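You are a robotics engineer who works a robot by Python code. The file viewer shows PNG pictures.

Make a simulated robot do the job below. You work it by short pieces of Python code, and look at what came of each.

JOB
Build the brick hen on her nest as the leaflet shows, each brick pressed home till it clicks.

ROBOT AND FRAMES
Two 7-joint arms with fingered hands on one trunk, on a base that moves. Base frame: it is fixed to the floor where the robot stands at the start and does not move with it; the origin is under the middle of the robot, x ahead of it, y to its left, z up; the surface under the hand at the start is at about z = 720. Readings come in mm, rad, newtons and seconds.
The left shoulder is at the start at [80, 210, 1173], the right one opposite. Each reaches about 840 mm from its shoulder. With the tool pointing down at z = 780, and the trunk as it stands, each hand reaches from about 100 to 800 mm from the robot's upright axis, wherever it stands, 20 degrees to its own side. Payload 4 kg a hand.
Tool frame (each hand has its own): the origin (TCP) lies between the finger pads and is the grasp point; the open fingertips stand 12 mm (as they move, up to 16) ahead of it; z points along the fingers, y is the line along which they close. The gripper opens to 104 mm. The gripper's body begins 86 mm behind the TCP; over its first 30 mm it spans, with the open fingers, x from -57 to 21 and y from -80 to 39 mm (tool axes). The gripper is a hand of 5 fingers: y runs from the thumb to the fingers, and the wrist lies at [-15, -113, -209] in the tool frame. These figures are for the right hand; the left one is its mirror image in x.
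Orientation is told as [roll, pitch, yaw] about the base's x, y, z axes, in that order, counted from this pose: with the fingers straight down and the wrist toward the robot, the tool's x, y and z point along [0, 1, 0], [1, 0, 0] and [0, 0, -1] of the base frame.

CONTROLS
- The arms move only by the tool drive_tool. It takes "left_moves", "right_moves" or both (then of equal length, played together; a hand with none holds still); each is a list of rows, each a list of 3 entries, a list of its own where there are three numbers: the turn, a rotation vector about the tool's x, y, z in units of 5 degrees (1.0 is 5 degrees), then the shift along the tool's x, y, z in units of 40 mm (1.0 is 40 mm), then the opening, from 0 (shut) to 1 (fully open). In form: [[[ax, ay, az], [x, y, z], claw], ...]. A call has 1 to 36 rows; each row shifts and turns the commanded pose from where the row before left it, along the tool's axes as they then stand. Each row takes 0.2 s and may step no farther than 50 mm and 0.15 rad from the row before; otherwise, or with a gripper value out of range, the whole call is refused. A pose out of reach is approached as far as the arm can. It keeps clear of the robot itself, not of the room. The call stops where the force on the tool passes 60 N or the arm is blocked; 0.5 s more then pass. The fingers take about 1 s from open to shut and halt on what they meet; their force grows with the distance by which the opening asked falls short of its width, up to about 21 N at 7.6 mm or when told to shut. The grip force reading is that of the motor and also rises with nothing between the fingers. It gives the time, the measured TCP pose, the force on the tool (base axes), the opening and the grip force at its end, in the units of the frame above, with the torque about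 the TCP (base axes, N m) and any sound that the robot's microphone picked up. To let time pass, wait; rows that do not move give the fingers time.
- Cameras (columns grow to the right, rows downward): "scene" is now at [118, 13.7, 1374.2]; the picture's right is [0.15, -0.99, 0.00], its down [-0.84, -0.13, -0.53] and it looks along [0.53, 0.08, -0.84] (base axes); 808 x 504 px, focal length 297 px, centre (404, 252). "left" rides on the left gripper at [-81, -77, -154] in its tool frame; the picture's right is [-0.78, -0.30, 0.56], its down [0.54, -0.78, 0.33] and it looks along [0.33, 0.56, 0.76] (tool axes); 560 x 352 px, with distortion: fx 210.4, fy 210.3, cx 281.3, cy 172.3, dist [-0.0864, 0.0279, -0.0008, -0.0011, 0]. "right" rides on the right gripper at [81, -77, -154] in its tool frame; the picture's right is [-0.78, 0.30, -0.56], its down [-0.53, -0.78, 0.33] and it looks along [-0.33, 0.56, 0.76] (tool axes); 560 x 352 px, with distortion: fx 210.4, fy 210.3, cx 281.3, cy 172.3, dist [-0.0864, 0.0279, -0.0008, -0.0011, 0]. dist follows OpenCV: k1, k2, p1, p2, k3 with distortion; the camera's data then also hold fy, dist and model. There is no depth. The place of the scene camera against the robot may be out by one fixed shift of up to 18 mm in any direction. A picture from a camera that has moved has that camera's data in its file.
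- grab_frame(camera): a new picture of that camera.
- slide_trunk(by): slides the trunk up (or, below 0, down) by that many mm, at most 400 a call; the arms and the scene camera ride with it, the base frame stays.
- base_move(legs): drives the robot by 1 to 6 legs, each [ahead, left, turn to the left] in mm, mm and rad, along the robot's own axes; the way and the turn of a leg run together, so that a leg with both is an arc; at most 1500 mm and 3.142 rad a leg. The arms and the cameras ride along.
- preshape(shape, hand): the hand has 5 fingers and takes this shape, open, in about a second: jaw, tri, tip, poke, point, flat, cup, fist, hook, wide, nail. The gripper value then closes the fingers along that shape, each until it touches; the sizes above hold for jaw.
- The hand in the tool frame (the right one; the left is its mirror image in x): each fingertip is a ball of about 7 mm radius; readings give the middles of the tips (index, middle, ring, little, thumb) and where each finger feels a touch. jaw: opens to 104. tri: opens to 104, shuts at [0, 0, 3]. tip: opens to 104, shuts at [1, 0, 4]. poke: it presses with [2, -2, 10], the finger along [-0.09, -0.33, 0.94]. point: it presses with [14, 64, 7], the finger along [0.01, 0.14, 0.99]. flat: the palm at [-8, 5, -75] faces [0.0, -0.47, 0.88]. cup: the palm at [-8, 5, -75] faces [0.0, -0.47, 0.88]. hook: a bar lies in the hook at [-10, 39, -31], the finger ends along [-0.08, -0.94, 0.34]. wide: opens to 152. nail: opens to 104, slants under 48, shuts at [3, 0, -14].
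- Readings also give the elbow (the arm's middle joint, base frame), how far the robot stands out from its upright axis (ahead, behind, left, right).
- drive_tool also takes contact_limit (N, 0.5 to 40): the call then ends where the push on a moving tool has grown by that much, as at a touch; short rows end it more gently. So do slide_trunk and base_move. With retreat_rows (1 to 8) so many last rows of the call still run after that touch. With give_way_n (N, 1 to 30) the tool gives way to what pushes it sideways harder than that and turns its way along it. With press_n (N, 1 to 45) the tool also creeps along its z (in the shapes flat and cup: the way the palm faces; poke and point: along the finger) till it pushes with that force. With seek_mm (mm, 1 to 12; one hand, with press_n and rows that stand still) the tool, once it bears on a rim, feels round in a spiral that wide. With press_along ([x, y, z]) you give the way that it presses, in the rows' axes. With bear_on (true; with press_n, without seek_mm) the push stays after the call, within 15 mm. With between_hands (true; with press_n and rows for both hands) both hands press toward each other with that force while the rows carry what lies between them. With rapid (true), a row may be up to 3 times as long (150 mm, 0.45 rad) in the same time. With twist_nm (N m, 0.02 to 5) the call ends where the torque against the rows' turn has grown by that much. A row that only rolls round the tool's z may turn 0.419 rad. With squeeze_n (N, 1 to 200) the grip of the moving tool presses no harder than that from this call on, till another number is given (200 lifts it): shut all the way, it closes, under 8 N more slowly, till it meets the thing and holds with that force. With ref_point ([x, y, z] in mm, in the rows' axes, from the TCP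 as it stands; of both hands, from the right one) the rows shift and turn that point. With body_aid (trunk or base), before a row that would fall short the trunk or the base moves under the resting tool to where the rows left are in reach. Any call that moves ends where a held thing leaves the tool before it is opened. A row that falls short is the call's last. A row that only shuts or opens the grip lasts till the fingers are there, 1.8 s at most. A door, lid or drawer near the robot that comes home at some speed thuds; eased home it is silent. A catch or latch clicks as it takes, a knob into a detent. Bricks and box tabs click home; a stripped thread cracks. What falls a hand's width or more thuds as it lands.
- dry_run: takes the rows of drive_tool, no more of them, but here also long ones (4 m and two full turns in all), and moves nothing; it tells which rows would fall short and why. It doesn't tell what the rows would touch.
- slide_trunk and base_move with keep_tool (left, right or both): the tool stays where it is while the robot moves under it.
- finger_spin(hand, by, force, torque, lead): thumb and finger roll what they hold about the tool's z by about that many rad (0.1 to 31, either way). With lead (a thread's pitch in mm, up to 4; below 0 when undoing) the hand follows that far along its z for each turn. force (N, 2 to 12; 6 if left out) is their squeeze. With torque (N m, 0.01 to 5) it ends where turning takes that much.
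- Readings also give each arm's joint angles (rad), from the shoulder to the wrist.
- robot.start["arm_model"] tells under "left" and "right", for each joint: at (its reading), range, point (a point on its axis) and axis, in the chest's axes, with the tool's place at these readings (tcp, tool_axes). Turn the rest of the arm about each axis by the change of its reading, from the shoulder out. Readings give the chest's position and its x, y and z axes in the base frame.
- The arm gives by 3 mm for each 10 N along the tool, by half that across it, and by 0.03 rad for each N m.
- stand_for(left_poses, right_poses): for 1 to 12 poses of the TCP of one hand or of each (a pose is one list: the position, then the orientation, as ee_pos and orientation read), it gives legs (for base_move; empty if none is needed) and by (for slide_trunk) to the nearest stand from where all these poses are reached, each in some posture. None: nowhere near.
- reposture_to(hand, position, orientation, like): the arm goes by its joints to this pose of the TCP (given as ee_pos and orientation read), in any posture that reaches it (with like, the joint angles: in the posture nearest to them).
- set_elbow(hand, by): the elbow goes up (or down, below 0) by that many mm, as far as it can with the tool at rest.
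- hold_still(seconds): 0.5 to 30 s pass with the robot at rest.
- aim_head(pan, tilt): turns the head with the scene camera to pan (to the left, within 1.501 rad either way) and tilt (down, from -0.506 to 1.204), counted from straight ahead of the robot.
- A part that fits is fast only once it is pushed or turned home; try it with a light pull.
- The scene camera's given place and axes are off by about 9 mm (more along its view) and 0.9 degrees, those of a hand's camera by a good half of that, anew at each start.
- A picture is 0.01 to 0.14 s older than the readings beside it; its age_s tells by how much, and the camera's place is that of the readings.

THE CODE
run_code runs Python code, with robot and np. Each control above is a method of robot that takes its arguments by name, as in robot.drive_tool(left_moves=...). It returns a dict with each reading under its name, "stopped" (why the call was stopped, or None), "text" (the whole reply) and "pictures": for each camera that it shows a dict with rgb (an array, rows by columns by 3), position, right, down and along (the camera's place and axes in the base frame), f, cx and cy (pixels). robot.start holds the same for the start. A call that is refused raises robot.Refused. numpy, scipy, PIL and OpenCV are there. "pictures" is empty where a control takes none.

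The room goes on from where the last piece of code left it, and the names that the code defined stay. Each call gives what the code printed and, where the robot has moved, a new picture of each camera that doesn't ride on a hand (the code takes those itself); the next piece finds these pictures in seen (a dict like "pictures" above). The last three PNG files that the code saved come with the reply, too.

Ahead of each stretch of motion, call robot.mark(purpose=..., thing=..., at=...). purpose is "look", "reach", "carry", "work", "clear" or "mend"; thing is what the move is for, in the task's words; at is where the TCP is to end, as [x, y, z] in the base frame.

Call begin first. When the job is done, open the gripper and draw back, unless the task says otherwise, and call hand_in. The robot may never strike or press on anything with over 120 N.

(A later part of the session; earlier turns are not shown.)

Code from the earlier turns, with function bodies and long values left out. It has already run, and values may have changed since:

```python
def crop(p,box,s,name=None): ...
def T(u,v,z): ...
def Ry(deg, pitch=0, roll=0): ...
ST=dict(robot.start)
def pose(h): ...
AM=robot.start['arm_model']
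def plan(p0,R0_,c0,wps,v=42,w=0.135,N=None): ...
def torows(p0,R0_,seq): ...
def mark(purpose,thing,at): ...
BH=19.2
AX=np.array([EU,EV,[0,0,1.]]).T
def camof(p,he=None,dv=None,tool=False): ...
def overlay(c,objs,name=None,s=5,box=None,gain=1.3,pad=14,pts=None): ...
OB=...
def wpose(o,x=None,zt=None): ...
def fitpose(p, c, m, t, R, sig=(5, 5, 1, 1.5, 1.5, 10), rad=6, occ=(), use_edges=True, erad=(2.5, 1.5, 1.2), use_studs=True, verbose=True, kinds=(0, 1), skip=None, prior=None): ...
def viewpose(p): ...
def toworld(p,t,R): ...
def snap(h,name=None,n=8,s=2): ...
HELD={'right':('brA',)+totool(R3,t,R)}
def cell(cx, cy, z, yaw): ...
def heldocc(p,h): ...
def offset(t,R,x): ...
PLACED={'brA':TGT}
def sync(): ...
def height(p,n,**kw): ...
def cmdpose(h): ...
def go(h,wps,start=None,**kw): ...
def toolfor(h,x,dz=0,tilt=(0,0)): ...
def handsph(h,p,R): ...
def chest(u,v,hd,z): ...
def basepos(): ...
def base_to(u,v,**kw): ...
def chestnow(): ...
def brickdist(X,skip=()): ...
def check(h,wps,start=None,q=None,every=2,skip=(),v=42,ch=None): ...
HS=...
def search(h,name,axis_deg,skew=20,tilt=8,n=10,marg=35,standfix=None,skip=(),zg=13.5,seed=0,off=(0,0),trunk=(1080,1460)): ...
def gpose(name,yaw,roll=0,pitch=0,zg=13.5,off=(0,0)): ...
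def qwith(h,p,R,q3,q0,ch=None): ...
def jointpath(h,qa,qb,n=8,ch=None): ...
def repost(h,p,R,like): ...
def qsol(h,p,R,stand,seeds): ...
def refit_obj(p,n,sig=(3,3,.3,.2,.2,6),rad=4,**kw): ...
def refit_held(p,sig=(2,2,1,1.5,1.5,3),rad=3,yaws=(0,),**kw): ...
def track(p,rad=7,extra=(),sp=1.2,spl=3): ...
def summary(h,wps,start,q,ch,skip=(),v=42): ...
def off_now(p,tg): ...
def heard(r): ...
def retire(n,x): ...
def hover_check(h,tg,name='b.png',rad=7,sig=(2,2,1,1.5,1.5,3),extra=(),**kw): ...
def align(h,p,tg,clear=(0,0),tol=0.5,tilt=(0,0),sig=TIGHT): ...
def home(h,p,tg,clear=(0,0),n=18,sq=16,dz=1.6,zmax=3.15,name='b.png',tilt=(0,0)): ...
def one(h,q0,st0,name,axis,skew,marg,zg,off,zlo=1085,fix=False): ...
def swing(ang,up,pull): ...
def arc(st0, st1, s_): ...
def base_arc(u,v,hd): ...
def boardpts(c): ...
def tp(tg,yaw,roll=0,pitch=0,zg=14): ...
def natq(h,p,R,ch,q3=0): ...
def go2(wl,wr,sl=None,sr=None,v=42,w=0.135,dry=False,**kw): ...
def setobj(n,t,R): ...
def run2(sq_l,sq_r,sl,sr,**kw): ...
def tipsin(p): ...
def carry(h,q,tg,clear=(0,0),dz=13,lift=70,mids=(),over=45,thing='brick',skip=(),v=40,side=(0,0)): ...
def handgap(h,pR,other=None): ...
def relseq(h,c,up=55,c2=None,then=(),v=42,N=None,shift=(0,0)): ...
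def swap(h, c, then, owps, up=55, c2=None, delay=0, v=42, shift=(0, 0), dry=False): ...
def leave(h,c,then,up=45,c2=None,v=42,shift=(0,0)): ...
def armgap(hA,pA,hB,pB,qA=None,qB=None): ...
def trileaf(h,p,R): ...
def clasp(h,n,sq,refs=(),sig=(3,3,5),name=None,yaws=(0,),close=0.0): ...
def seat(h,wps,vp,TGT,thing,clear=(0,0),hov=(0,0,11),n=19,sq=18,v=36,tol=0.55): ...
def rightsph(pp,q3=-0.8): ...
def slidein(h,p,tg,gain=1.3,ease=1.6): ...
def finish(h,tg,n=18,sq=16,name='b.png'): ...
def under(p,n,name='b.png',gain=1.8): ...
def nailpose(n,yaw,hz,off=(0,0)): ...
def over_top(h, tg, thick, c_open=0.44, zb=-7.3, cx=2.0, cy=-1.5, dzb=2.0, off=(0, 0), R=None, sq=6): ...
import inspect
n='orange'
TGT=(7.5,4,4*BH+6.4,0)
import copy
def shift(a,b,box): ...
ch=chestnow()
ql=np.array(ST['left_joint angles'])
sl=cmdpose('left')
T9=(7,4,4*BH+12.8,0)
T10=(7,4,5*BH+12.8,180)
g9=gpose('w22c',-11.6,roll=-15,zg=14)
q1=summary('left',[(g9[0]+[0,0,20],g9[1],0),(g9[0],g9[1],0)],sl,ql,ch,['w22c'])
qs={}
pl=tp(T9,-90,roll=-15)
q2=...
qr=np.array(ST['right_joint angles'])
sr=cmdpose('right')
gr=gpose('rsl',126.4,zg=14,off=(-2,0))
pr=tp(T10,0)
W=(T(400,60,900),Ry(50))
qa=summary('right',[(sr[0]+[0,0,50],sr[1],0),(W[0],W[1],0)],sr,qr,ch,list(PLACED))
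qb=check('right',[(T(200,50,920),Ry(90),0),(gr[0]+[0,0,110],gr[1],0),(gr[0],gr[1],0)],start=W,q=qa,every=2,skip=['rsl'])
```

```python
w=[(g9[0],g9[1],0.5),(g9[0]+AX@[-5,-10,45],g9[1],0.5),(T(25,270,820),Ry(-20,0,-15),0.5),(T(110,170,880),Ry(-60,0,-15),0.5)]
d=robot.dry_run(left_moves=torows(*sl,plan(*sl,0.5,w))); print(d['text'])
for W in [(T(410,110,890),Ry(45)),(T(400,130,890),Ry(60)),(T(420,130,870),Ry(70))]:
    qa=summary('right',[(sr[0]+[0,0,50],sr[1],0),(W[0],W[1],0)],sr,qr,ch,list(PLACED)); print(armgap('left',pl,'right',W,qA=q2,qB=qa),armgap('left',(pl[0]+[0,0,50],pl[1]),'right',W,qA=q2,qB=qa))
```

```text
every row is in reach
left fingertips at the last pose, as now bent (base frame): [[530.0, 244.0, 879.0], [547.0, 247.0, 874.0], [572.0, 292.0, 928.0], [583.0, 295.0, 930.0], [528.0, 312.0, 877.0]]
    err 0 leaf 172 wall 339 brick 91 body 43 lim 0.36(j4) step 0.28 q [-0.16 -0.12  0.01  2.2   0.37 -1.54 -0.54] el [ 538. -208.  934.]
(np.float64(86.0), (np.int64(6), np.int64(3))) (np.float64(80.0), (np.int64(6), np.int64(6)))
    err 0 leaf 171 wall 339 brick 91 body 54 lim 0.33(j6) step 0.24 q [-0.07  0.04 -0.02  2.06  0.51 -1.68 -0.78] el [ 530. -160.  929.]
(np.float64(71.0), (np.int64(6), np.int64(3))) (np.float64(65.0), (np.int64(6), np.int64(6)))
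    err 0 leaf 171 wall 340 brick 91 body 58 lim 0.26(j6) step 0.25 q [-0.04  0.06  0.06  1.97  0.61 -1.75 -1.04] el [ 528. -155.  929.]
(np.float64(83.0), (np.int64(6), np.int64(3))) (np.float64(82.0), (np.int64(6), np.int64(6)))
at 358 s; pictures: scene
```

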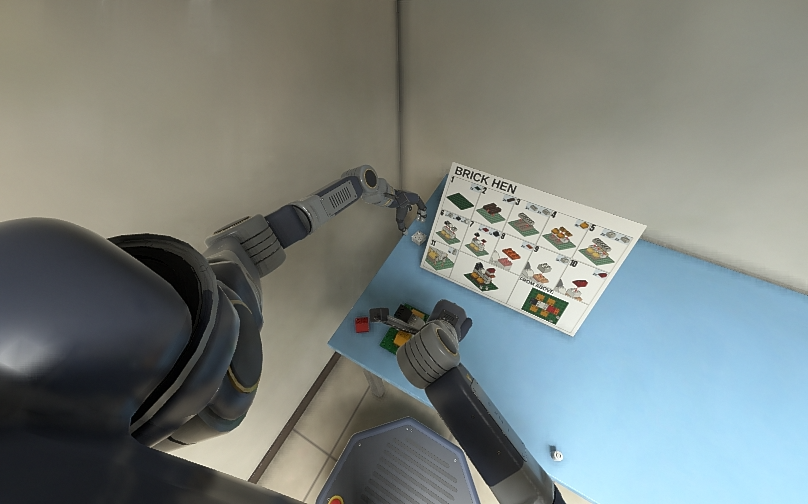

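```python
h='left'; n='w22c'
p=snap(h); refit_obj(p,n,sig=(4,4,.3,.2,.2,5),rad=5)
overlay(camof(p),[(OB[n]['m'],wpose(OB[n]))],'a.png',s=7,pad=50,gain=1.2); crop(p,(0,0,560,352),2,'b.png')
```

```text
fit: studs 4 med 0.09 edges 138 med 0.13 d [-0.8 -0.9  0.1] [0.  0.  0.2] sd [0.11 0.15 0.29] [0.19 0.19 0.43]
   w22c [ 34.6 389.1   0.  -11.4] was [ 35.6 389.8   0.  -11.6]
at 358 s; pictures: a.png, b.png
```

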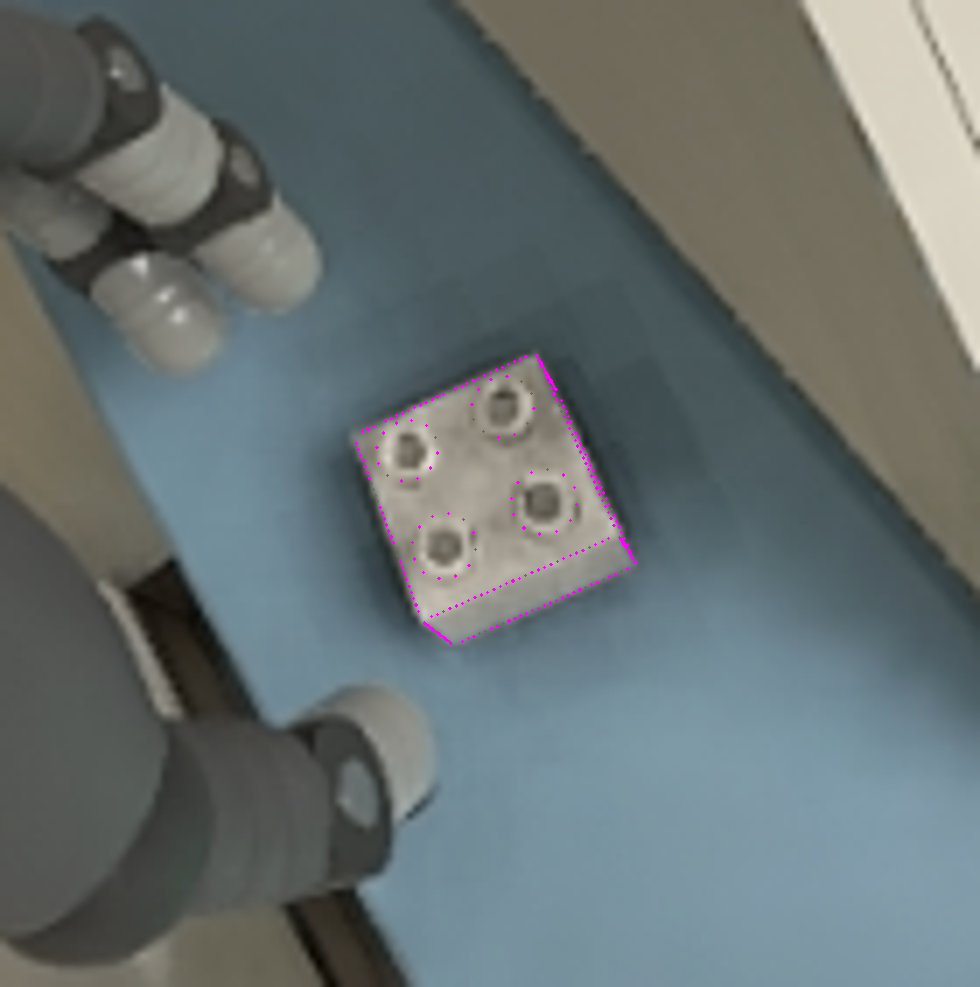

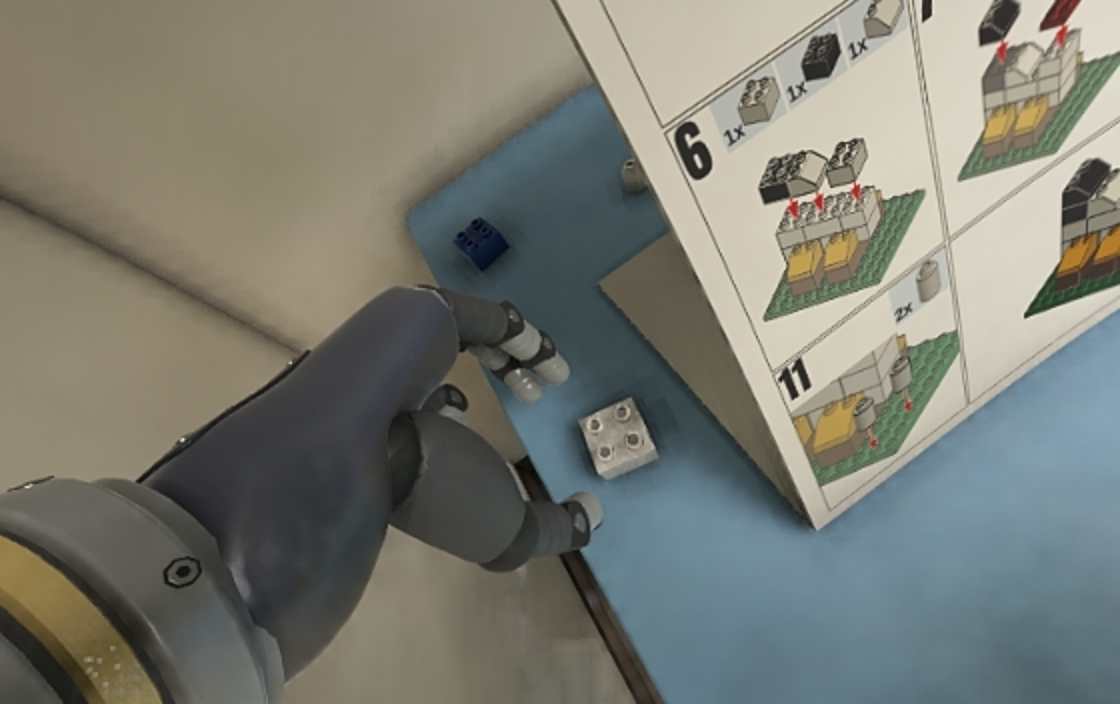

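```python
g9=gpose('w22c',OB[n]['x'][3],roll=-14,zg=14); vp=viewpose(p)
W=(T(420,130,870),Ry(65))
sr=cmdpose('right'); ar=pose('right')[0]
sqr=[(np.r_[sr[0][:2],ar[2]+2],sr[1],0.0),(np.r_[ar[:2],ar[2]+14],sr[1],0.0)]
sqr+=plan(sqr[-1][0],sr[1],0.0,[(ar+[0,0,50],sr[1],0.1),(W[0],W[1],0.5)])
N=len(sqr); wl=[(g9[0]+AX@[-4,0,22],g9[1],0.5),(g9[0],g9[1],0.48)]
summary('left',wl,vp,np.array(ST['left_joint angles']),chestnow(),['w22c'])
sql=plan(vp[0],vp[1],0.5,wl,N=6); sql=[(vp[0],vp[1],0.5)]*(N-6)+sql
mark('reach','white 2x2 brick (head)',g9[0]); print(N)
run2(sql,sqr,vp,sr)
```

```text
    err 0 leaf 52 wall 81 brick 129 body 224 lim 0.60(j4) step 0.05 q [ 0.71  0.91 -1.34  0.64  1.56 -0.65 -0.52] el [ -59.    9. 1042.]
14
t 361.6 stopped None left T [ 34.  390.3 738.9] ori [-14.04   0.06 -11.3 ] F [1.1, 0.5, 0.0] M [-0.03, -0.01, 0.01] w 50.9 gf 0.1 elbow [ -62.    8. 1037.] q [ 0.72  0.91 -1.34  0.67  1.52 -0.65 -0.49]
   > left joints allow a turn about the tool's z of: [0.349, 0.0]
   > right joints allow a turn about the tool's z of: [1.92, -0.524]
t 361.6 stopped None right T [419.2 130.1 869.1] ori [ 0.23 -0.52 64.96] F [0.2, 0.0, 0.2] M [0.0, 0.03, 0.01] w 52.4 gf 0.1 elbow [ 528. -167.  928.] q [-0.02  0.02  0.04  2.    0.59 -1.7  -0.97]
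   > left joints allow a turn about the tool's z of: [0.349, 0.0]
   > right joints allow a turn about the tool's z of: [1.92, -0.524]
at 362 s; pictures: scene
```

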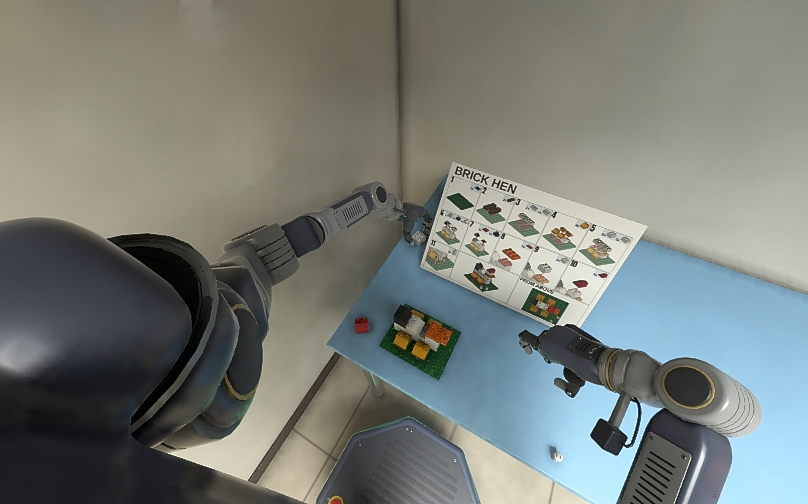

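```python
X0=OB[n]['x'].copy()
q=clasp(h,n,14,name='a.png')
pr_=snap('right'); track(pr_,6); height(pr_,'orange'); 
c=camof(pr_); overlay(c,[(OB[j]['m'],wpose(OB[j])) for j in ('orange','redp')],'b.png',s=8,pad=45,gain=1.3)
```

```text
t 363.3 stopped None left T [ 33.7 390.3 739.1] ori [-14.04   0.06 -11.3 ] F [0.1, -0.4, 1.2] M [-0.03, 0.01, 0.03] w 27.9 gf 14.6 elbow [ -62.    8. 1037.] q [ 0.72  0.91 -1.34  0.67  1.52 -0.65 -0.49]
   > left_touch: [[-9.4, 14.3, 4.3], [9.3, 14.8, 2.7], -, -, [-1.0, -16.6, 3.3]]
   > left joints allow a turn about the tool's z of: [0.349, 0.0]
   tips [[-8.8, 18.7, 4.0], [9.4, 19.1, 2.5], [25.5, -6.9, -59.6], [35.1, -7.6, -65.7], [-0.7, -22.1, 3.3]]
  fit: studs 4 med 0.07 edges 87 med 0.12 d [-0.1 -0.   1.3] [-0.   0.5 -1. ] sd [0.23 0.43 0.8 ] [0.56 0.45 0.42]
  held w22c in tool [ 3.07 -1.05 16.23] world T [ 34.5 389.1 722.6] rpy [ -0.04   0.53 -12.45]
  tips in brick [[8.0, 19.9, 14.8], [-10.0, 20.0, 11.7], [0.8, -21.0, 13.5]]
  plate [183.62 117.39   0.     0.2 ] moved [-1.1  -0.66  0.05] {'plate': 23, 'y1': 2, 'y4': 1, 'wsl': 1, 'bsl': 2, 'orange': 5} med 0.15 dv [0.2 0.1 0.4] [ 0.25  0.01 -0.01]
  fit: studs 6 med 0.19 edges 107 med 0.17 d [ 0.   0.1 -0.1] [-0.8 -0.   0.1] sd [0.28 0.18 0.31] [0.69 0.54 0.36]
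  OFF target (u,v,z) [ 0.   0.1 -0.1] rot [-0.77 -0.04  0.12]
at 363 s; pictures: scene, a.png, b.png
```

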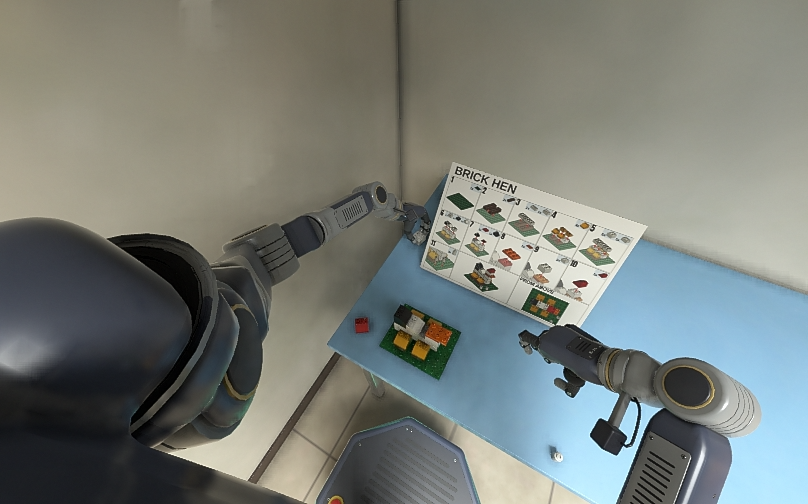

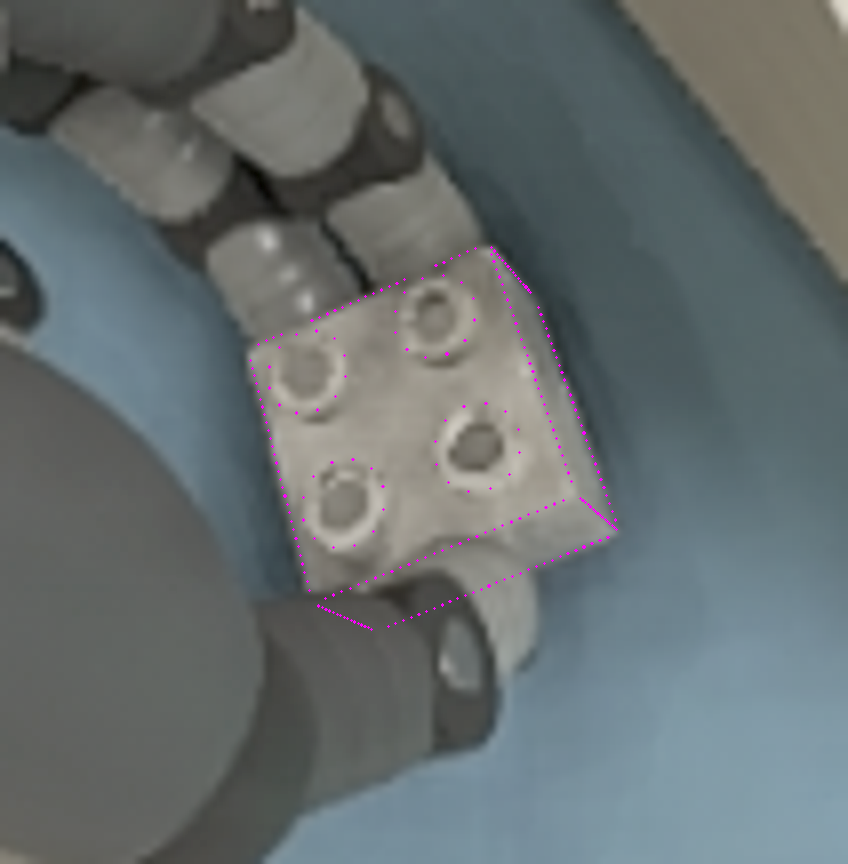

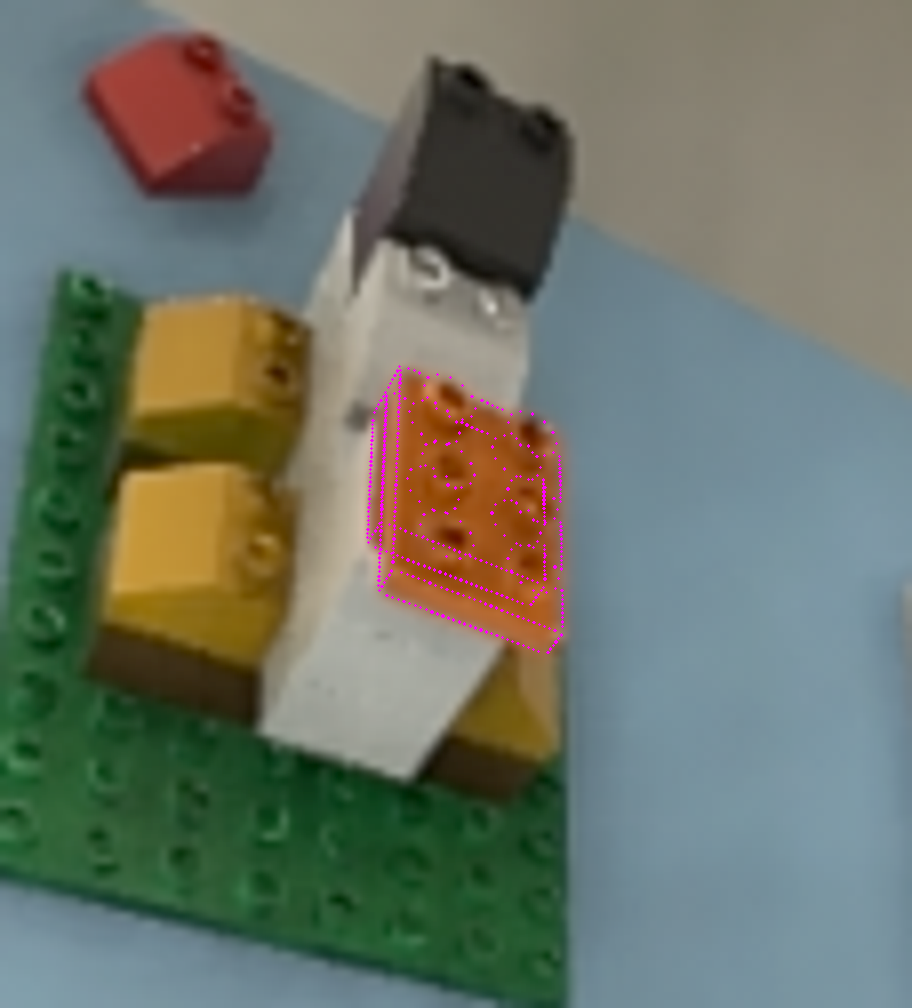

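```python
retire(n,X0); TGT=(7,4,4*BH+12.8,-90)
mark('carry','white 2x2 brick (head)',toolfor(h,cell(*TGT))[0])
s=cmdpose(h); wps=[(s[0]+AX@[-4,-6,32],s[1],None),(T(26,330,795),Ry(-14,0,-14),None),(T(36,275,815),Ry(-22,0,-14),None)]
qq=summary(h,wps,s,np.array(ST[h+'_joint angles']),chestnow(),[n])
go(h,wps,start=s,v=36)
q=snap(h); heldocc(q,h); refit_held(q,sig=(1,1,.6,1,1,2)); tipsin(q)
p1,R1_=toolfor(h,cell(*TGT),11)
check(h,[(T(120,190,870),Ry(-55,0,-14),0),(p1+[0,0,28],R1_,0),(p1,R1_,0)],every=1,skip=[n])
```

```text
err 0 leaf 35 wall 33 brick 137 body 230 lim 0.62(j1) step 0.22 q [ 1.25  0.91 -1.57  1.34  1.37 -0.88 -0.36] el [-123. -100. 1044.]
t 365.0 stopped None left T [ 37.4 273.3 815.3] ori [-13.98   0.   -21.9 ] F [0.1, -0.5, 0.5] M [0.0, 0.0, 0.01] w 27.3 gf 14.0 elbow [-125. -102. 1045.] q [ 1.26  0.92 -1.59  1.36  1.37 -0.87 -0.34]
   > left_touch: [[-9.3, 14.1, 3.5], [9.3, 14.6, 2.8], -, -, [-0.6, -16.5, 2.9]]
   > left joints allow a turn about the tool's z of: [1.571, -3.316]
   err [ 1.4 -1.7  0.3] [-0.02  0.02 -0.1 ]
  fit: studs 4 med 0.10 edges 86 med 0.16 d [ 0.  -0.1 -0.2] [-0.7  0.2 -0.3] sd [0.19 0.33 0.5 ] [0.67 0.5  0.45]
  held w22c in tool [ 3.09 -1.18 16.43] world T [ 37.8 271.8 798.6] rpy [ -0.7    0.83 -23.3 ]
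  tips in brick [[7.8, 19.9, 15.3], [-10.2, 19.9, 12.1], [0.8, -21.1, 13.4]]
0 [ 47. 264. 822.] err 0 hand 50(3) arm 238 wall 29 tab 103 brick 127(4 bsl) q [ 1.26  0.92 -1.59  1.38  1.4  -0.9  -0.39] el [-127. -102. 1048.]
1 [ 64. 247. 832.] err 0 hand 69(3) arm 241 wall 27 tab 114 brick 108(4 bsl) q [ 1.27  0.93 -1.6   1.44  1.44 -0.96 -0.46] el [-130. -104. 1051.]
2 [ 84. 228. 843.] err 0 hand 84(12) arm 242 wall 24 tab 125 brick 90(4 bsl) q [ 1.27  0.95 -1.61  1.49  1.48 -1.02 -0.53] el [-132. -103. 1055.]
3 [103. 209. 853.] err 0 hand 101(12) arm 242 wall 22 tab 135 brick 74(4 bsl) q [ 1.26  0.96 -1.62  1.54  1.52 -1.08 -0.59] el [-134.  -99. 1058.]
4 [123. 191. 862.] err 0 hand 120(12) arm 241 wall 22 tab 143 brick 63(4 bsl) q [ 1.23  0.98 -1.63  1.59  1.55 -1.13 -0.65] el [-134.  -92. 1062.]
5 [144. 174. 868.] err 0 hand 139(12) arm 238 wall 23 tab 150 brick 56(4 bsl) q [ 1.19  0.98 -1.64  1.62  1.58 -1.18 -0.7 ] el [-133.  -82. 1064.]
6 [165. 157. 871.] err 0 hand 156(12) arm 233 wall 26 tab 153 brick 54(4 bsl) q [ 1.14  0.99 -1.64  1.64  1.6  -1.22 -0.74] el [-130.  -70. 1065.]
7 [184. 143. 871.] err 0 hand 170(12) arm 227 wall 32 tab 153 brick 52(4 bsl) q [ 1.08  0.99 -1.65  1.64  1.63 -1.25 -0.8 ] el [-124.  -54. 1065.]
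8 [197. 134. 869.] err 0 hand 180(12) arm 218 wall 39 tab 151 brick 50(4 bsl) q [ 1.01  0.99 -1.65  1.62  1.65 -1.29 -0.88] el [-117.  -38. 1066.]
9 [213. 122. 858.] err 0 hand 187(10) arm 218 wall 46 tab 140 brick 41(2 orange) q [ 0.98  0.97 -1.68  1.63  1.63 -1.27 -0.88] el [-110.  -34. 1060.]
10 [217. 119. 845.] err 0 hand 183(10) arm 214 wall 50 tab 127 brick 28(2 orange) q [ 0.98  0.94 -1.7   1.61  1.61 -1.25 -0.9 ] el [-106.  -36. 1054.]
at 365 s; pictures: scene
```

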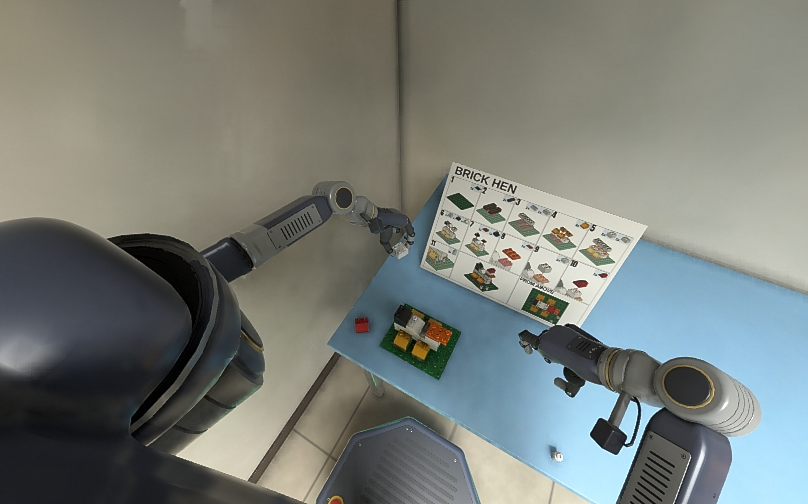

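```python
vp=viewpose(q)
wps=[(T(135,225,850),Ry(-45,0,-14),None),(T(200,155,872),Ry(-72,0,-14),None),(p1+[0,0,20],R1_,None),(p1,R1_,None)]
qq=check(h,wps,every=1,skip=[n])
seq=plan(vp[0],vp[1],0,[(a,b,0) for a,b,c in wps],v=6); nn,t_,R_=HELD[h]; V=OB[n]['m']['V']
print(min(brickdist((V@R_.T+t_)@B.T+a,(n,))[0].min() for a,B,_ in seq))
print(armgap('left',(p1,R1_),'right',pose('right')))
```

```text
0 [ 53. 266. 821.] err 0 hand 46(3) arm 233 wall 30 tab 102 brick 124(4 bsl) q [ 1.25  0.92 -1.6   1.39  1.38 -0.89 -0.37] el [-126. -100. 1047.]
1 [ 80. 251. 830.] err 0 hand 64(3) arm 230 wall 29 tab 112 brick 102(4 bsl) q [ 1.24  0.93 -1.61  1.45  1.41 -0.94 -0.41] el [-127.  -96. 1049.]
2 [109. 234. 841.] err 0 hand 75(12) arm 227 wall 29 tab 122 brick 81(4 bsl) q [ 1.21  0.94 -1.62  1.51  1.43 -0.98 -0.44] el [-127.  -90. 1052.]
3 [135. 217. 850.] err 0 hand 93(12) arm 225 wall 29 tab 131 brick 66(4 bsl) q [ 1.18  0.95 -1.63  1.56  1.46 -1.02 -0.49] el [-127.  -82. 1055.]
4 [156. 201. 857.] err 0 hand 110(12) arm 224 wall 30 tab 139 brick 59(4 bsl) q [ 1.15  0.96 -1.64  1.59  1.49 -1.07 -0.54] el [-126.  -72. 1058.]
5 [175. 182. 863.] err 0 hand 129(12) arm 225 wall 32 tab 145 brick 55(4 bsl) q [ 1.11  0.97 -1.64  1.62  1.52 -1.11 -0.6 ] el [-124.  -64. 1060.]
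6 [189. 166. 867.] err 0 hand 147(12) arm 225 wall 34 tab 149 brick 53(4 bsl) q [ 1.07  0.98 -1.65  1.64  1.56 -1.16 -0.66] el [-122.  -54. 1063.]
7 [203. 147. 869.] err 0 hand 166(12) arm 227 wall 37 tab 151 brick 53(4 bsl) q [ 1.04  0.98 -1.66  1.66  1.59 -1.2  -0.72] el [-119.  -45. 1064.]
8 [211. 131. 867.] err 0 hand 181(12) arm 224 wall 42 tab 148 brick 49(2 orange) q [ 1.    0.98 -1.67  1.65  1.62 -1.24 -0.81] el [-114.  -37. 1063.]
9 [215. 122. 858.] err 0 hand 187(10) arm 218 wall 47 tab 140 brick 41(2 orange) q [ 0.97  0.97 -1.68  1.63  1.63 -1.27 -0.88] el [-109.  -32. 1061.]
10 [217. 119. 845.] err 0 hand 183(10) arm 214 wall 49 tab 127 brick 28(2 orange) q [ 0.98  0.95 -1.7   1.61  1.61 -1.25 -0.9 ] el [-107.  -35. 1056.]
7.249999999999954
(np.float64(86.0), (np.int64(6), np.int64(3)))
at 365 s; pictures: none, as the robot has not moved
```

```python
go(h,wps,start=vp,v=36)
p=hover_check(h,TGT,name='a.png',sig=(.9,.9,.4,.7,.8,2)); tipsin(p)
d,a=off_now(p,TGT); assert abs(d-(0,0,11)).max()<4 and abs(a).max()<3.5
p=align(h,p,TGT,tol=0.5); print(off_now(p,TGT))
```

```text
t 368.2 stopped None left T [214.7 120.7 844.6] ori [-15.01  -0.52 -88.65] F [0.8, 0.4, -0.4] M [0.01, 0.05, -0.01] w 27.1 gf 14.0 elbow [-105.  -35. 1055.] q [ 0.98  0.94 -1.7   1.61  1.61 -1.26 -0.9 ]
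   > left_touch: [[-8.4, 14.1, 4.4], [9.3, 14.8, 2.8], -, -, [0.1, -17.3, 2.7]]
   > left joints allow a turn about the tool's z of: [2.443, -2.094]
   err [-1.9  2.  -0.4] [ 0.23 -0.19  0.2 ]
  plate [1.8414e+02 1.1826e+02 0.0000e+00 1.4000e-01] moved [ 0.52  0.87 -0.07] {'plate': 20, 'y1': 2, 'y4': 2, 'w23b': 2, 'wsl': 2, 'bsl': 2} med 0.11 dv [-0.1 -0.1 -0.3] [0.05 0.03 0.  ]
  fit: studs 4 med 0.05 edges 84 med 0.18 d [0.  0.1 0. ] [-0.1 -0.6  0.2] sd [0.18 0.27 0.36] [0.55 0.48 0.41]
  held w22c in tool [ 3.04 -1.06 16.42] world T [213.7 119.3 827.6] rpy [ -0.27  -0.78 -89.81]
  OFF target (u,v,z) [-2.4   0.94 10.26] rot [-0.78  0.26  0.05]
  tips in brick [[8.0, 19.7, 15.2], [-10.0, 19.8, 12.2], [0.8, -21.2, 13.4]]
t 368.8 stopped None left T [218.3 119.4 842.1] ori [-14.44  -0.69 -88.59] F [-0.1, -0.3, -0.1] M [-0.01, -0.01, 0.01] w 27.1 gf 13.6 elbow [-105.  -37. 1050.] q [ 0.98  0.93 -1.71  1.62  1.6  -1.24 -0.91]
   > left_touch: [[-8.6, 14.8, 4.1], [9.2, 15.3, 3.2], -, -, [-1.0, -17.1, 3.1]]
   > left joints allow a turn about the tool's z of: [2.443, -2.094]
   err [ 1.3 -0.   2.1] [ 0.05 -0.25 -0.13]
  plate [1.8458e+02 1.1830e+02 0.0000e+00 1.5000e-01] moved [0.44 0.04 0.01] {'plate': 18, 'y1': 2, 'y4': 2, 'w23b': 2, 'wsl': 2, 'bsl': 2} med 0.12 dv [-0.1 -0.  -1.1] [ 0.03 -0.09 -0.  ]
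  fit: studs 4 med 0.10 edges 86 med 0.15 d [ 0.1  0.2 -0. ] [-0.3  0.2  1.1] sd [0.15 0.2  0.27] [0.42 0.4  0.38]
  held w22c in tool [ 2.97 -0.83 16.45] world T [217.7 118.2 824.4] rpy [-3.400e-01 -6.000e-02 -8.864e+01]
  OFF target (u,v,z) [ 1.07 -0.21  7.  ] rot [-0.06  0.34  1.21]
  nudge [-1.15  0.18 -1.5 ] F [-0.6, -0.4, 0.3]
  plate [1.8499e+02 1.1830e+02 0.0000e+00 9.0000e-02] moved [ 0.41 -0.   -0.05] {'plate': 19, 'y1': 2, 'y4': 2, 'w23b': 2, 'wsl': 2, 'bsl': 2} med 0.13 dv [-0.1  0.  -0.4] [ 0.1  -0.04  0.  ]
  fit: studs 4 med 0.09 edges 88 med 0.16 d [-0. -0. -0.] [-0.1  0.   0.1] sd [0.15 0.2  0.27] [0.41 0.4  0.38]
  held w22c in tool [ 2.98 -0.87 16.48] world T [216.6 118.7 822.6] rpy [  0.1    0.27 -89.68]
  OFF target (u,v,z) [-0.36  0.37  5.26] rot [ 0.27 -0.1   0.23]
(array([-0.36339484,  0.36750454,  5.25715498]), array([ 0.27004314, -0.10104428,  0.23055047]))
at 369 s; pictures: scene, a.png
```

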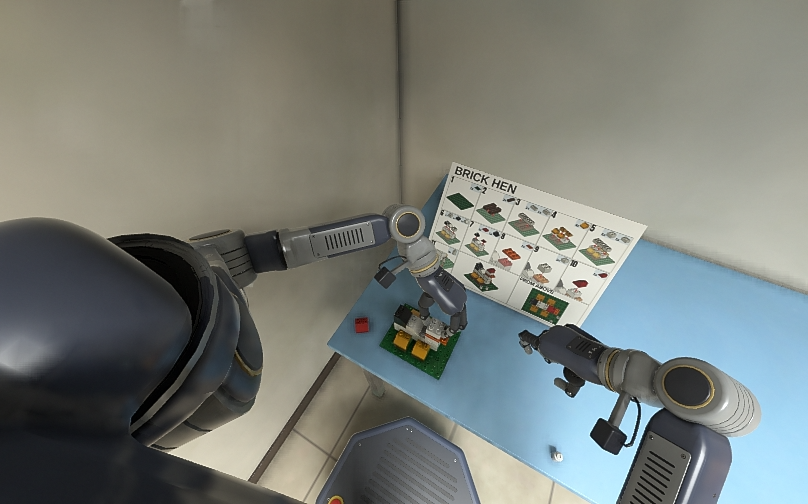

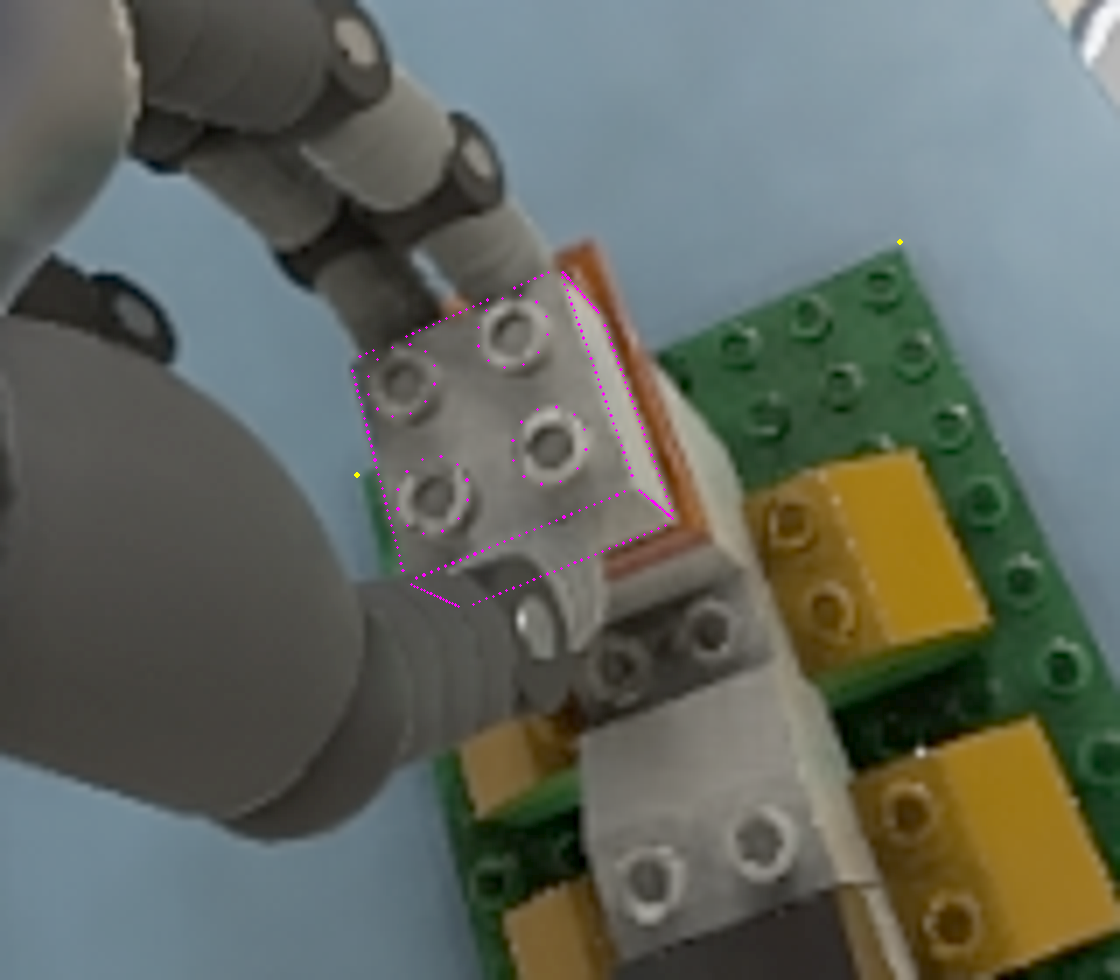

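```python
x0=OB['plate']['x'].copy(); tw,Rw=toworld(p,*HELD[h][1:])
pr_=snap('right'); pr_['occ']=[(OB[n]['m'],(tw,Rw))]; track(pr_,4)
t2,R2=fitpose(pr_,camof(pr_),OB[n]['m'],tw+AX@np.r_[OB['plate']['x'][:2]-x0[:2],0],Rw,sig=(.7,.7,.7,.3,.3,.3),rad=2); offset(t2,R2,cell(*TGT))
OB['plate']['x']=x0; sync()
mark('work','white 2x2 brick (head)',toolfor(h,cell(*TGT))[0])
p,ok=home(h,p,TGT,n=19,sq=18); tipsin(p)
```

```text
plate [1.8395e+02 1.1726e+02 0.0000e+00 1.6000e-01] moved [-1.05 -1.04  0.06] {'plate': 22, 'y1': 2, 'y4': 1, 'wsl': 1, 'bsl': 2, 'orange': 1} med 0.18 dv [0.2 0.2 0.1] [ 0.1  -0.02 -0.01]
  fit: studs 1 med 0.18 edges 99 med 0.25 d [-0.2 -0.1  0.2] [ 0.  -0.1  0.1] sd [0.24 0.53 0.45] [0.29 0.29 0.29]
  OFF target (u,v,z) [-0.43  0.57  5.41] rot [ 0.21 -0.1   0.24]
t 370.0 stopped None left T [218.2 118.6 837.5] ori [-14.21  -1.26 -89.68] F [-0.9, 1.1, 2.7] M [-0.02, 0.02, 0.01] w 27.0 gf 14.6 elbow [-105.  -35. 1052.] q [ 0.98  0.94 -1.72  1.6   1.62 -1.23 -0.94]
   > left_touch: [[-8.6, 15.0, 3.7], [9.3, 15.1, 3.3], -, -, [0.1, -16.7, 3.1]]
   > left joints allow a turn about the tool's z of: [2.443, -2.094]
  plate [1.8570e+02 1.1754e+02 0.0000e+00 5.0000e-02] moved [ 0.7  -0.75 -0.04] {'plate': 20, 'y1': 2, 'y4': 2, 'w23b': 2, 'wsl': 2, 'bsl': 2} med 0.12 dv [-0.1  0.1 -0.8] [ 0.05 -0.1  -0.  ]
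  fit: studs 4 med 0.06 edges 89 med 0.16 d [-0.3 -0.1 -0. ] [-0.1 -0.1 -0.5] sd [0.17 0.24 0.35] [0.48 0.5  0.38]
  held w22c in tool [ 3.25 -0.94 16.43] world T [217.5 117.9 819.9] rpy [  0.11   0.15 -90.18]
  OFF target (u,v,z) [-0.17  0.29  2.56] rot [ 0.15 -0.11 -0.23]
t 371.1 stopped None left T [219.4 120.4 832.8] ori [-13.98  -1.49 -89.62] F [2.2, 1.4, 18.0] M [0.03, -0.04, -0.05] w 27.0 gf 17.9 elbow [-104.  -40. 1051.] q [ 0.98  0.92 -1.72  1.58  1.61 -1.23 -0.96]
   > left_touch: [[-7.8, 14.2, 2.6], [9.1, 14.9, 3.4], -, -, [-1.1, -16.8, 3.0]]
   > left joints allow a turn about the tool's z of: [2.443, -2.269]
   > heard: click
   tips [[-8.0, 18.2, 2.9], [7.8, 19.0, 3.0], [-1.2, -22.2, 2.0]]
  plate [1.8635e+02 1.1893e+02 0.0000e+00 7.0000e-02] moved [0.66 1.39 0.02] {'plate': 20, 'y1': 2, 'y4': 2, 'w23b': 1, 'wsl': 2, 'bsl': 2} med 0.12 dv [-0.1 -0.2 -1.1] [-0.09 -0.06  0.  ]
  fit: studs 4 med 0.06 edges 67 med 0.18 d [-0.2  0.1  0.2] [-0.8 -0.  -0.1] sd [0.39 0.67 0.95] [0.99 0.78 0.45]
  held w22c in tool [ 3.38 -0.81 16.22] world T [219.  119.5 815.2] rpy [ -0.49   0.2  -90.2 ]
  OFF target (u,v,z) [ 0.63  0.51 -2.19] rot [ 0.2   0.49 -0.27]
CLICK
  tips in brick [[7.6, 18.5, 16.4], [-7.7, 19.3, 12.4], [1.2, -21.9, 14.1]]
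at 371 s; pictures: scene, b.png
```

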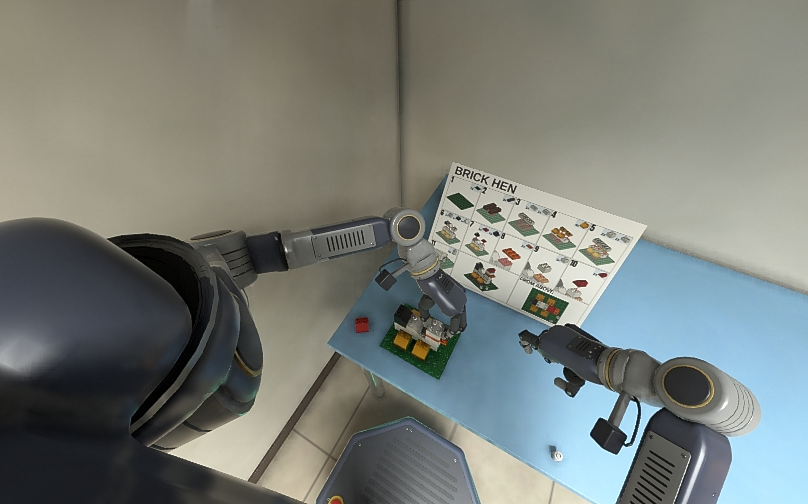

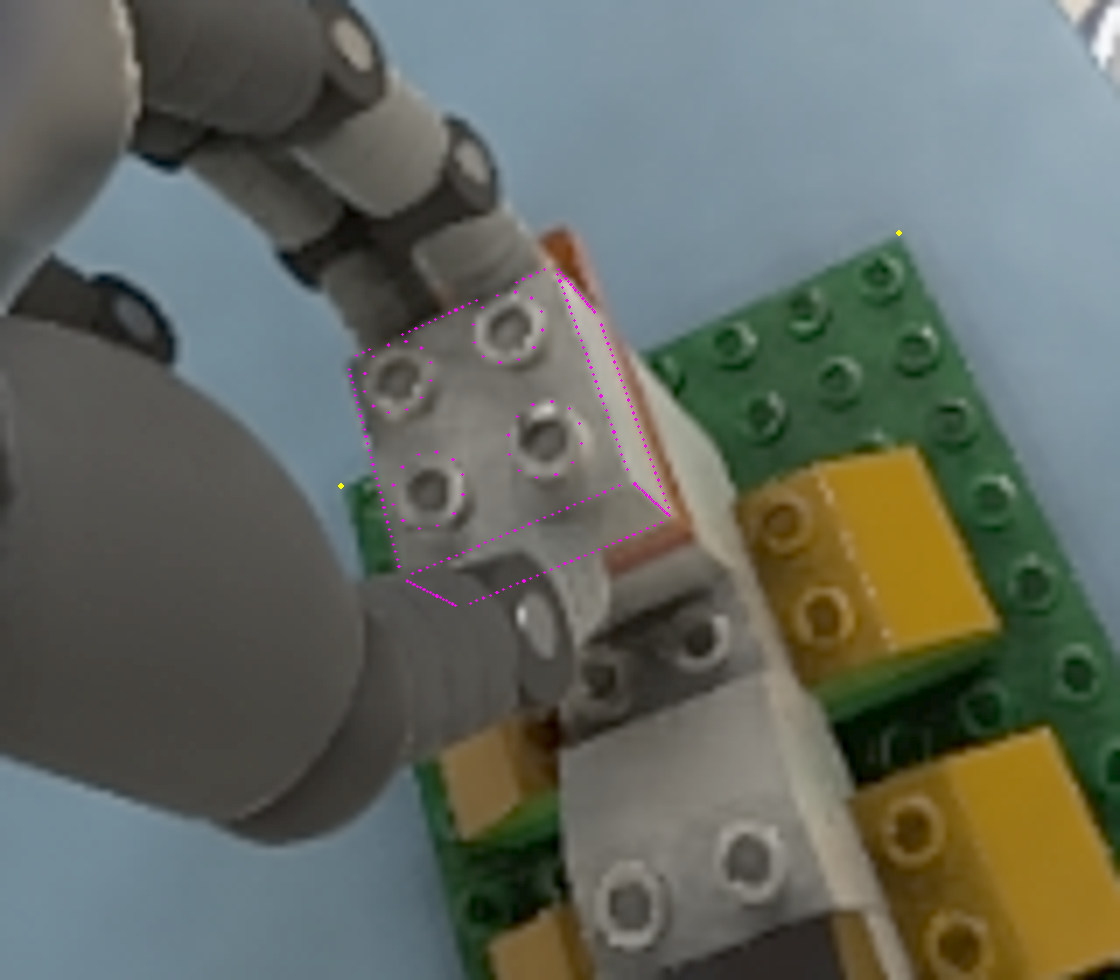

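```python
PLACED[n]=TGT; sync()
print(HS)
```

```text
[[   0.   22.    3.    8.]
 [   0.  -24.    3.    9.]
 [   0.   36.  -14.   10.]
 [   3.   50.  -35.   11.]
 [   0.  -36.  -20.   11.]
 [   0.  -38.  -48.   15.]
 [   5.   48.  -68.   14.]
 [ -12.   32.  -33.   10.]
 [ -12.    8.  -38.    9.]
 [ -27.   26.  -40.   10.]
 [ -40.   18.  -46.   10.]
 [ -38.   -6.  -56.    9.]
 [ -42.   36.  -72.   14.]
 [ -15.   15.  -92.   38.]
 [   0.  -35.  -85.   24.]
 [ -15.  -35. -120.   42.]
 [ -15.  -72. -153.   43.]
 [ -15. -113. -209.   52.]
 [  81.  -77. -154.   30.]
 [  50.  -90. -175.   15.]]
at 371 s; pictures: none, as the robot has not moved
```

```python
E1=(8.5,0.5,0,0); E2=(9.5,2.5,0,0)
OBs=copy.deepcopy({k:OB[k]['x'] for k in ('rsl',)}); OB['rsl']['x']=cell(*T10)
def handclr(h,pR,skip,open_=0):
    X,r=handsph(h,*pR); X=X.copy()
    # fingers as they stand on a 15 mm egg, opened by open_
    dy=np.array([-8,8,-7,-4,7,4,-2]+[0]*13)+np.array([1,-1,.8,.5,-.8,-.5,.2]+[0]*13)*open_/2
    X=X+dy[:,None]*pR[1][:,1]
    bd,who=brickdist(X,skip); k=np.argmin(bd-r); return (bd-r)[k],k,who[k]
for hh in ('left','right'):
  for tg in (E1,E2):
    print(hh,tg)
    for roll in (-25,-15,0,15,25):
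        print('  roll %3d'%roll,' '.join('%4d:%4.0f'%(yaw,handclr(hh,tp(tg,yaw,roll=roll,zg=13),('plate','egg1','egg2'),10)[0]) for yaw in range(-135,136,22)))
OB['rsl']['x']=OBs['rsl']
```

```text
left (8.5, 0.5, 0, 0)
  roll -25 -135: -24 -113: -39  -91: -42  -69: -38  -47: -38  -25: -33   -3: -14   19: -11   41: -10   63: -10   85:   1  107:   7  129:  14
  roll -15 -135: -26 -113: -42  -91: -42  -69: -31  -47: -36  -25: -28   -3: -15   19: -14   41: -10   63: -10   85:  -0  107:   7  129:  14
  roll   0 -135: -36 -113: -29  -91: -17  -69: -12  -47: -17  -25: -18   -3: -14   19: -14   41: -12   63: -10   85:  -5  107:   7  129:   4
  roll  15 -135: -14 -113: -10  -91:  -0  -69:   6  -47:  -9  -25: -11   -3: -11   19: -12   41: -15   63: -14   85:  -9  107:  -3  129: -17
  roll  25 -135: -11 -113:  -7  -91:  -0  -69:   8  -47:   5  -25:  -7   -3:  -8   19: -13   41: -21   63: -26   85: -25  107: -19  129: -31
left (9.5, 2.5, 0, 0)
  roll -25 -135:  -9 -113: -16  -91: -24  -69: -33  -47: -28  -25: -38   -3: -38   19: -26   41: -14   63: -11   85:  -5  107:  -4  129:   9
  roll -15 -135: -19 -113: -23  -91: -35  -69: -42  -47: -40  -25: -38   -3: -38   19: -31   41: -15   63: -14   85:  -3  107:  -3  129:   5
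  roll   0 -135: -31 -113: -38  -91: -38  -69: -34  -47: -21  -25: -23   -3: -28   19: -33   41: -30   63: -23   85: -15  107:  -7  129:  -5
  roll  15 -135: -38 -113: -31  -91: -17  -69:  -5  -47:  -7  -25: -10   -3: -14   19: -18   41: -22   63: -23   85: -28  107: -30  129: -26
  roll  25 -135: -31 -113: -12  -91:  -6  -69:  -7  -47:  -3  -25:  -1   -3:  -7   19:  -9   41: -16   63: -24   85: -26  107: -36  129: -38
right (8.5, 0.5, 0, 0)
  roll -25 -135: -31 -113: -42  -91: -41  -69: -24  -47: -27  -25: -22   -3: -14   19: -10   41: -10   63: -10   85:   1  107:   7  129:  14
  roll -15 -135: -37 -113: -31  -91: -19  -69:  -8  -47: -12  -25: -15   -3: -14   19: -11   41: -13   63: -10   85:  -1  107:   7  129:  11
  roll   0 -135: -16 -113: -11  -91:  -3  -69:   8  -47:   8  -25:  -6   -3: -14   19: -14   41: -16   63: -18   85: -14  107:  -8  129: -15
  roll  15 -135: -11 -113: -10  -91:  -0  -69:   8  -47:  15  -25:  11   -3:  -6   19: -14   41: -23   63: -31   85: -38  107: -31  129: -36
  roll  25 -135: -11 -113:  -7  -91:  -0  -69:   8  -47:  15  -25:  21   -3:   7   19: -10   41: -15   63: -35   85: -38  107: -38  129: -41
right (9.5, 2.5, 0, 0)
  roll -25 -135: -13 -113: -30  -91: -42  -69: -42  -47: -38  -25: -31   -3: -38   19: -35   41: -24   63: -14   85: -14  107:  -7  129:  -2
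  roll -15 -135: -29 -113: -38  -91: -38  -69: -36  -47: -22  -25: -22   -3: -23   19: -28   41: -30   63: -26   85: -19  107: -14  129: -10
  roll   0 -135: -38 -113: -33  -91: -19  -69:  -7  -47:  -4  -25:  -6   -3: -10   19: -15   41: -20   63: -23   85: -27  107: -32  129: -31
  roll  15 -135: -26 -113: -10  -91:  -4  -69:   1  -47:   9  -25:  14   -3:  11   19:  -3   41:  -9   63: -23   85: -31  107: -38  129: -38
  roll  25 -135: -15 -113:  -7  -91:  -4  -69:   2  -47:  13  -25:  22   -3:  18   19:   8   41:  -5   63: -13   85: -23  107: -31  129: -38
at 371 s; pictures: none, as the robot has not moved
```

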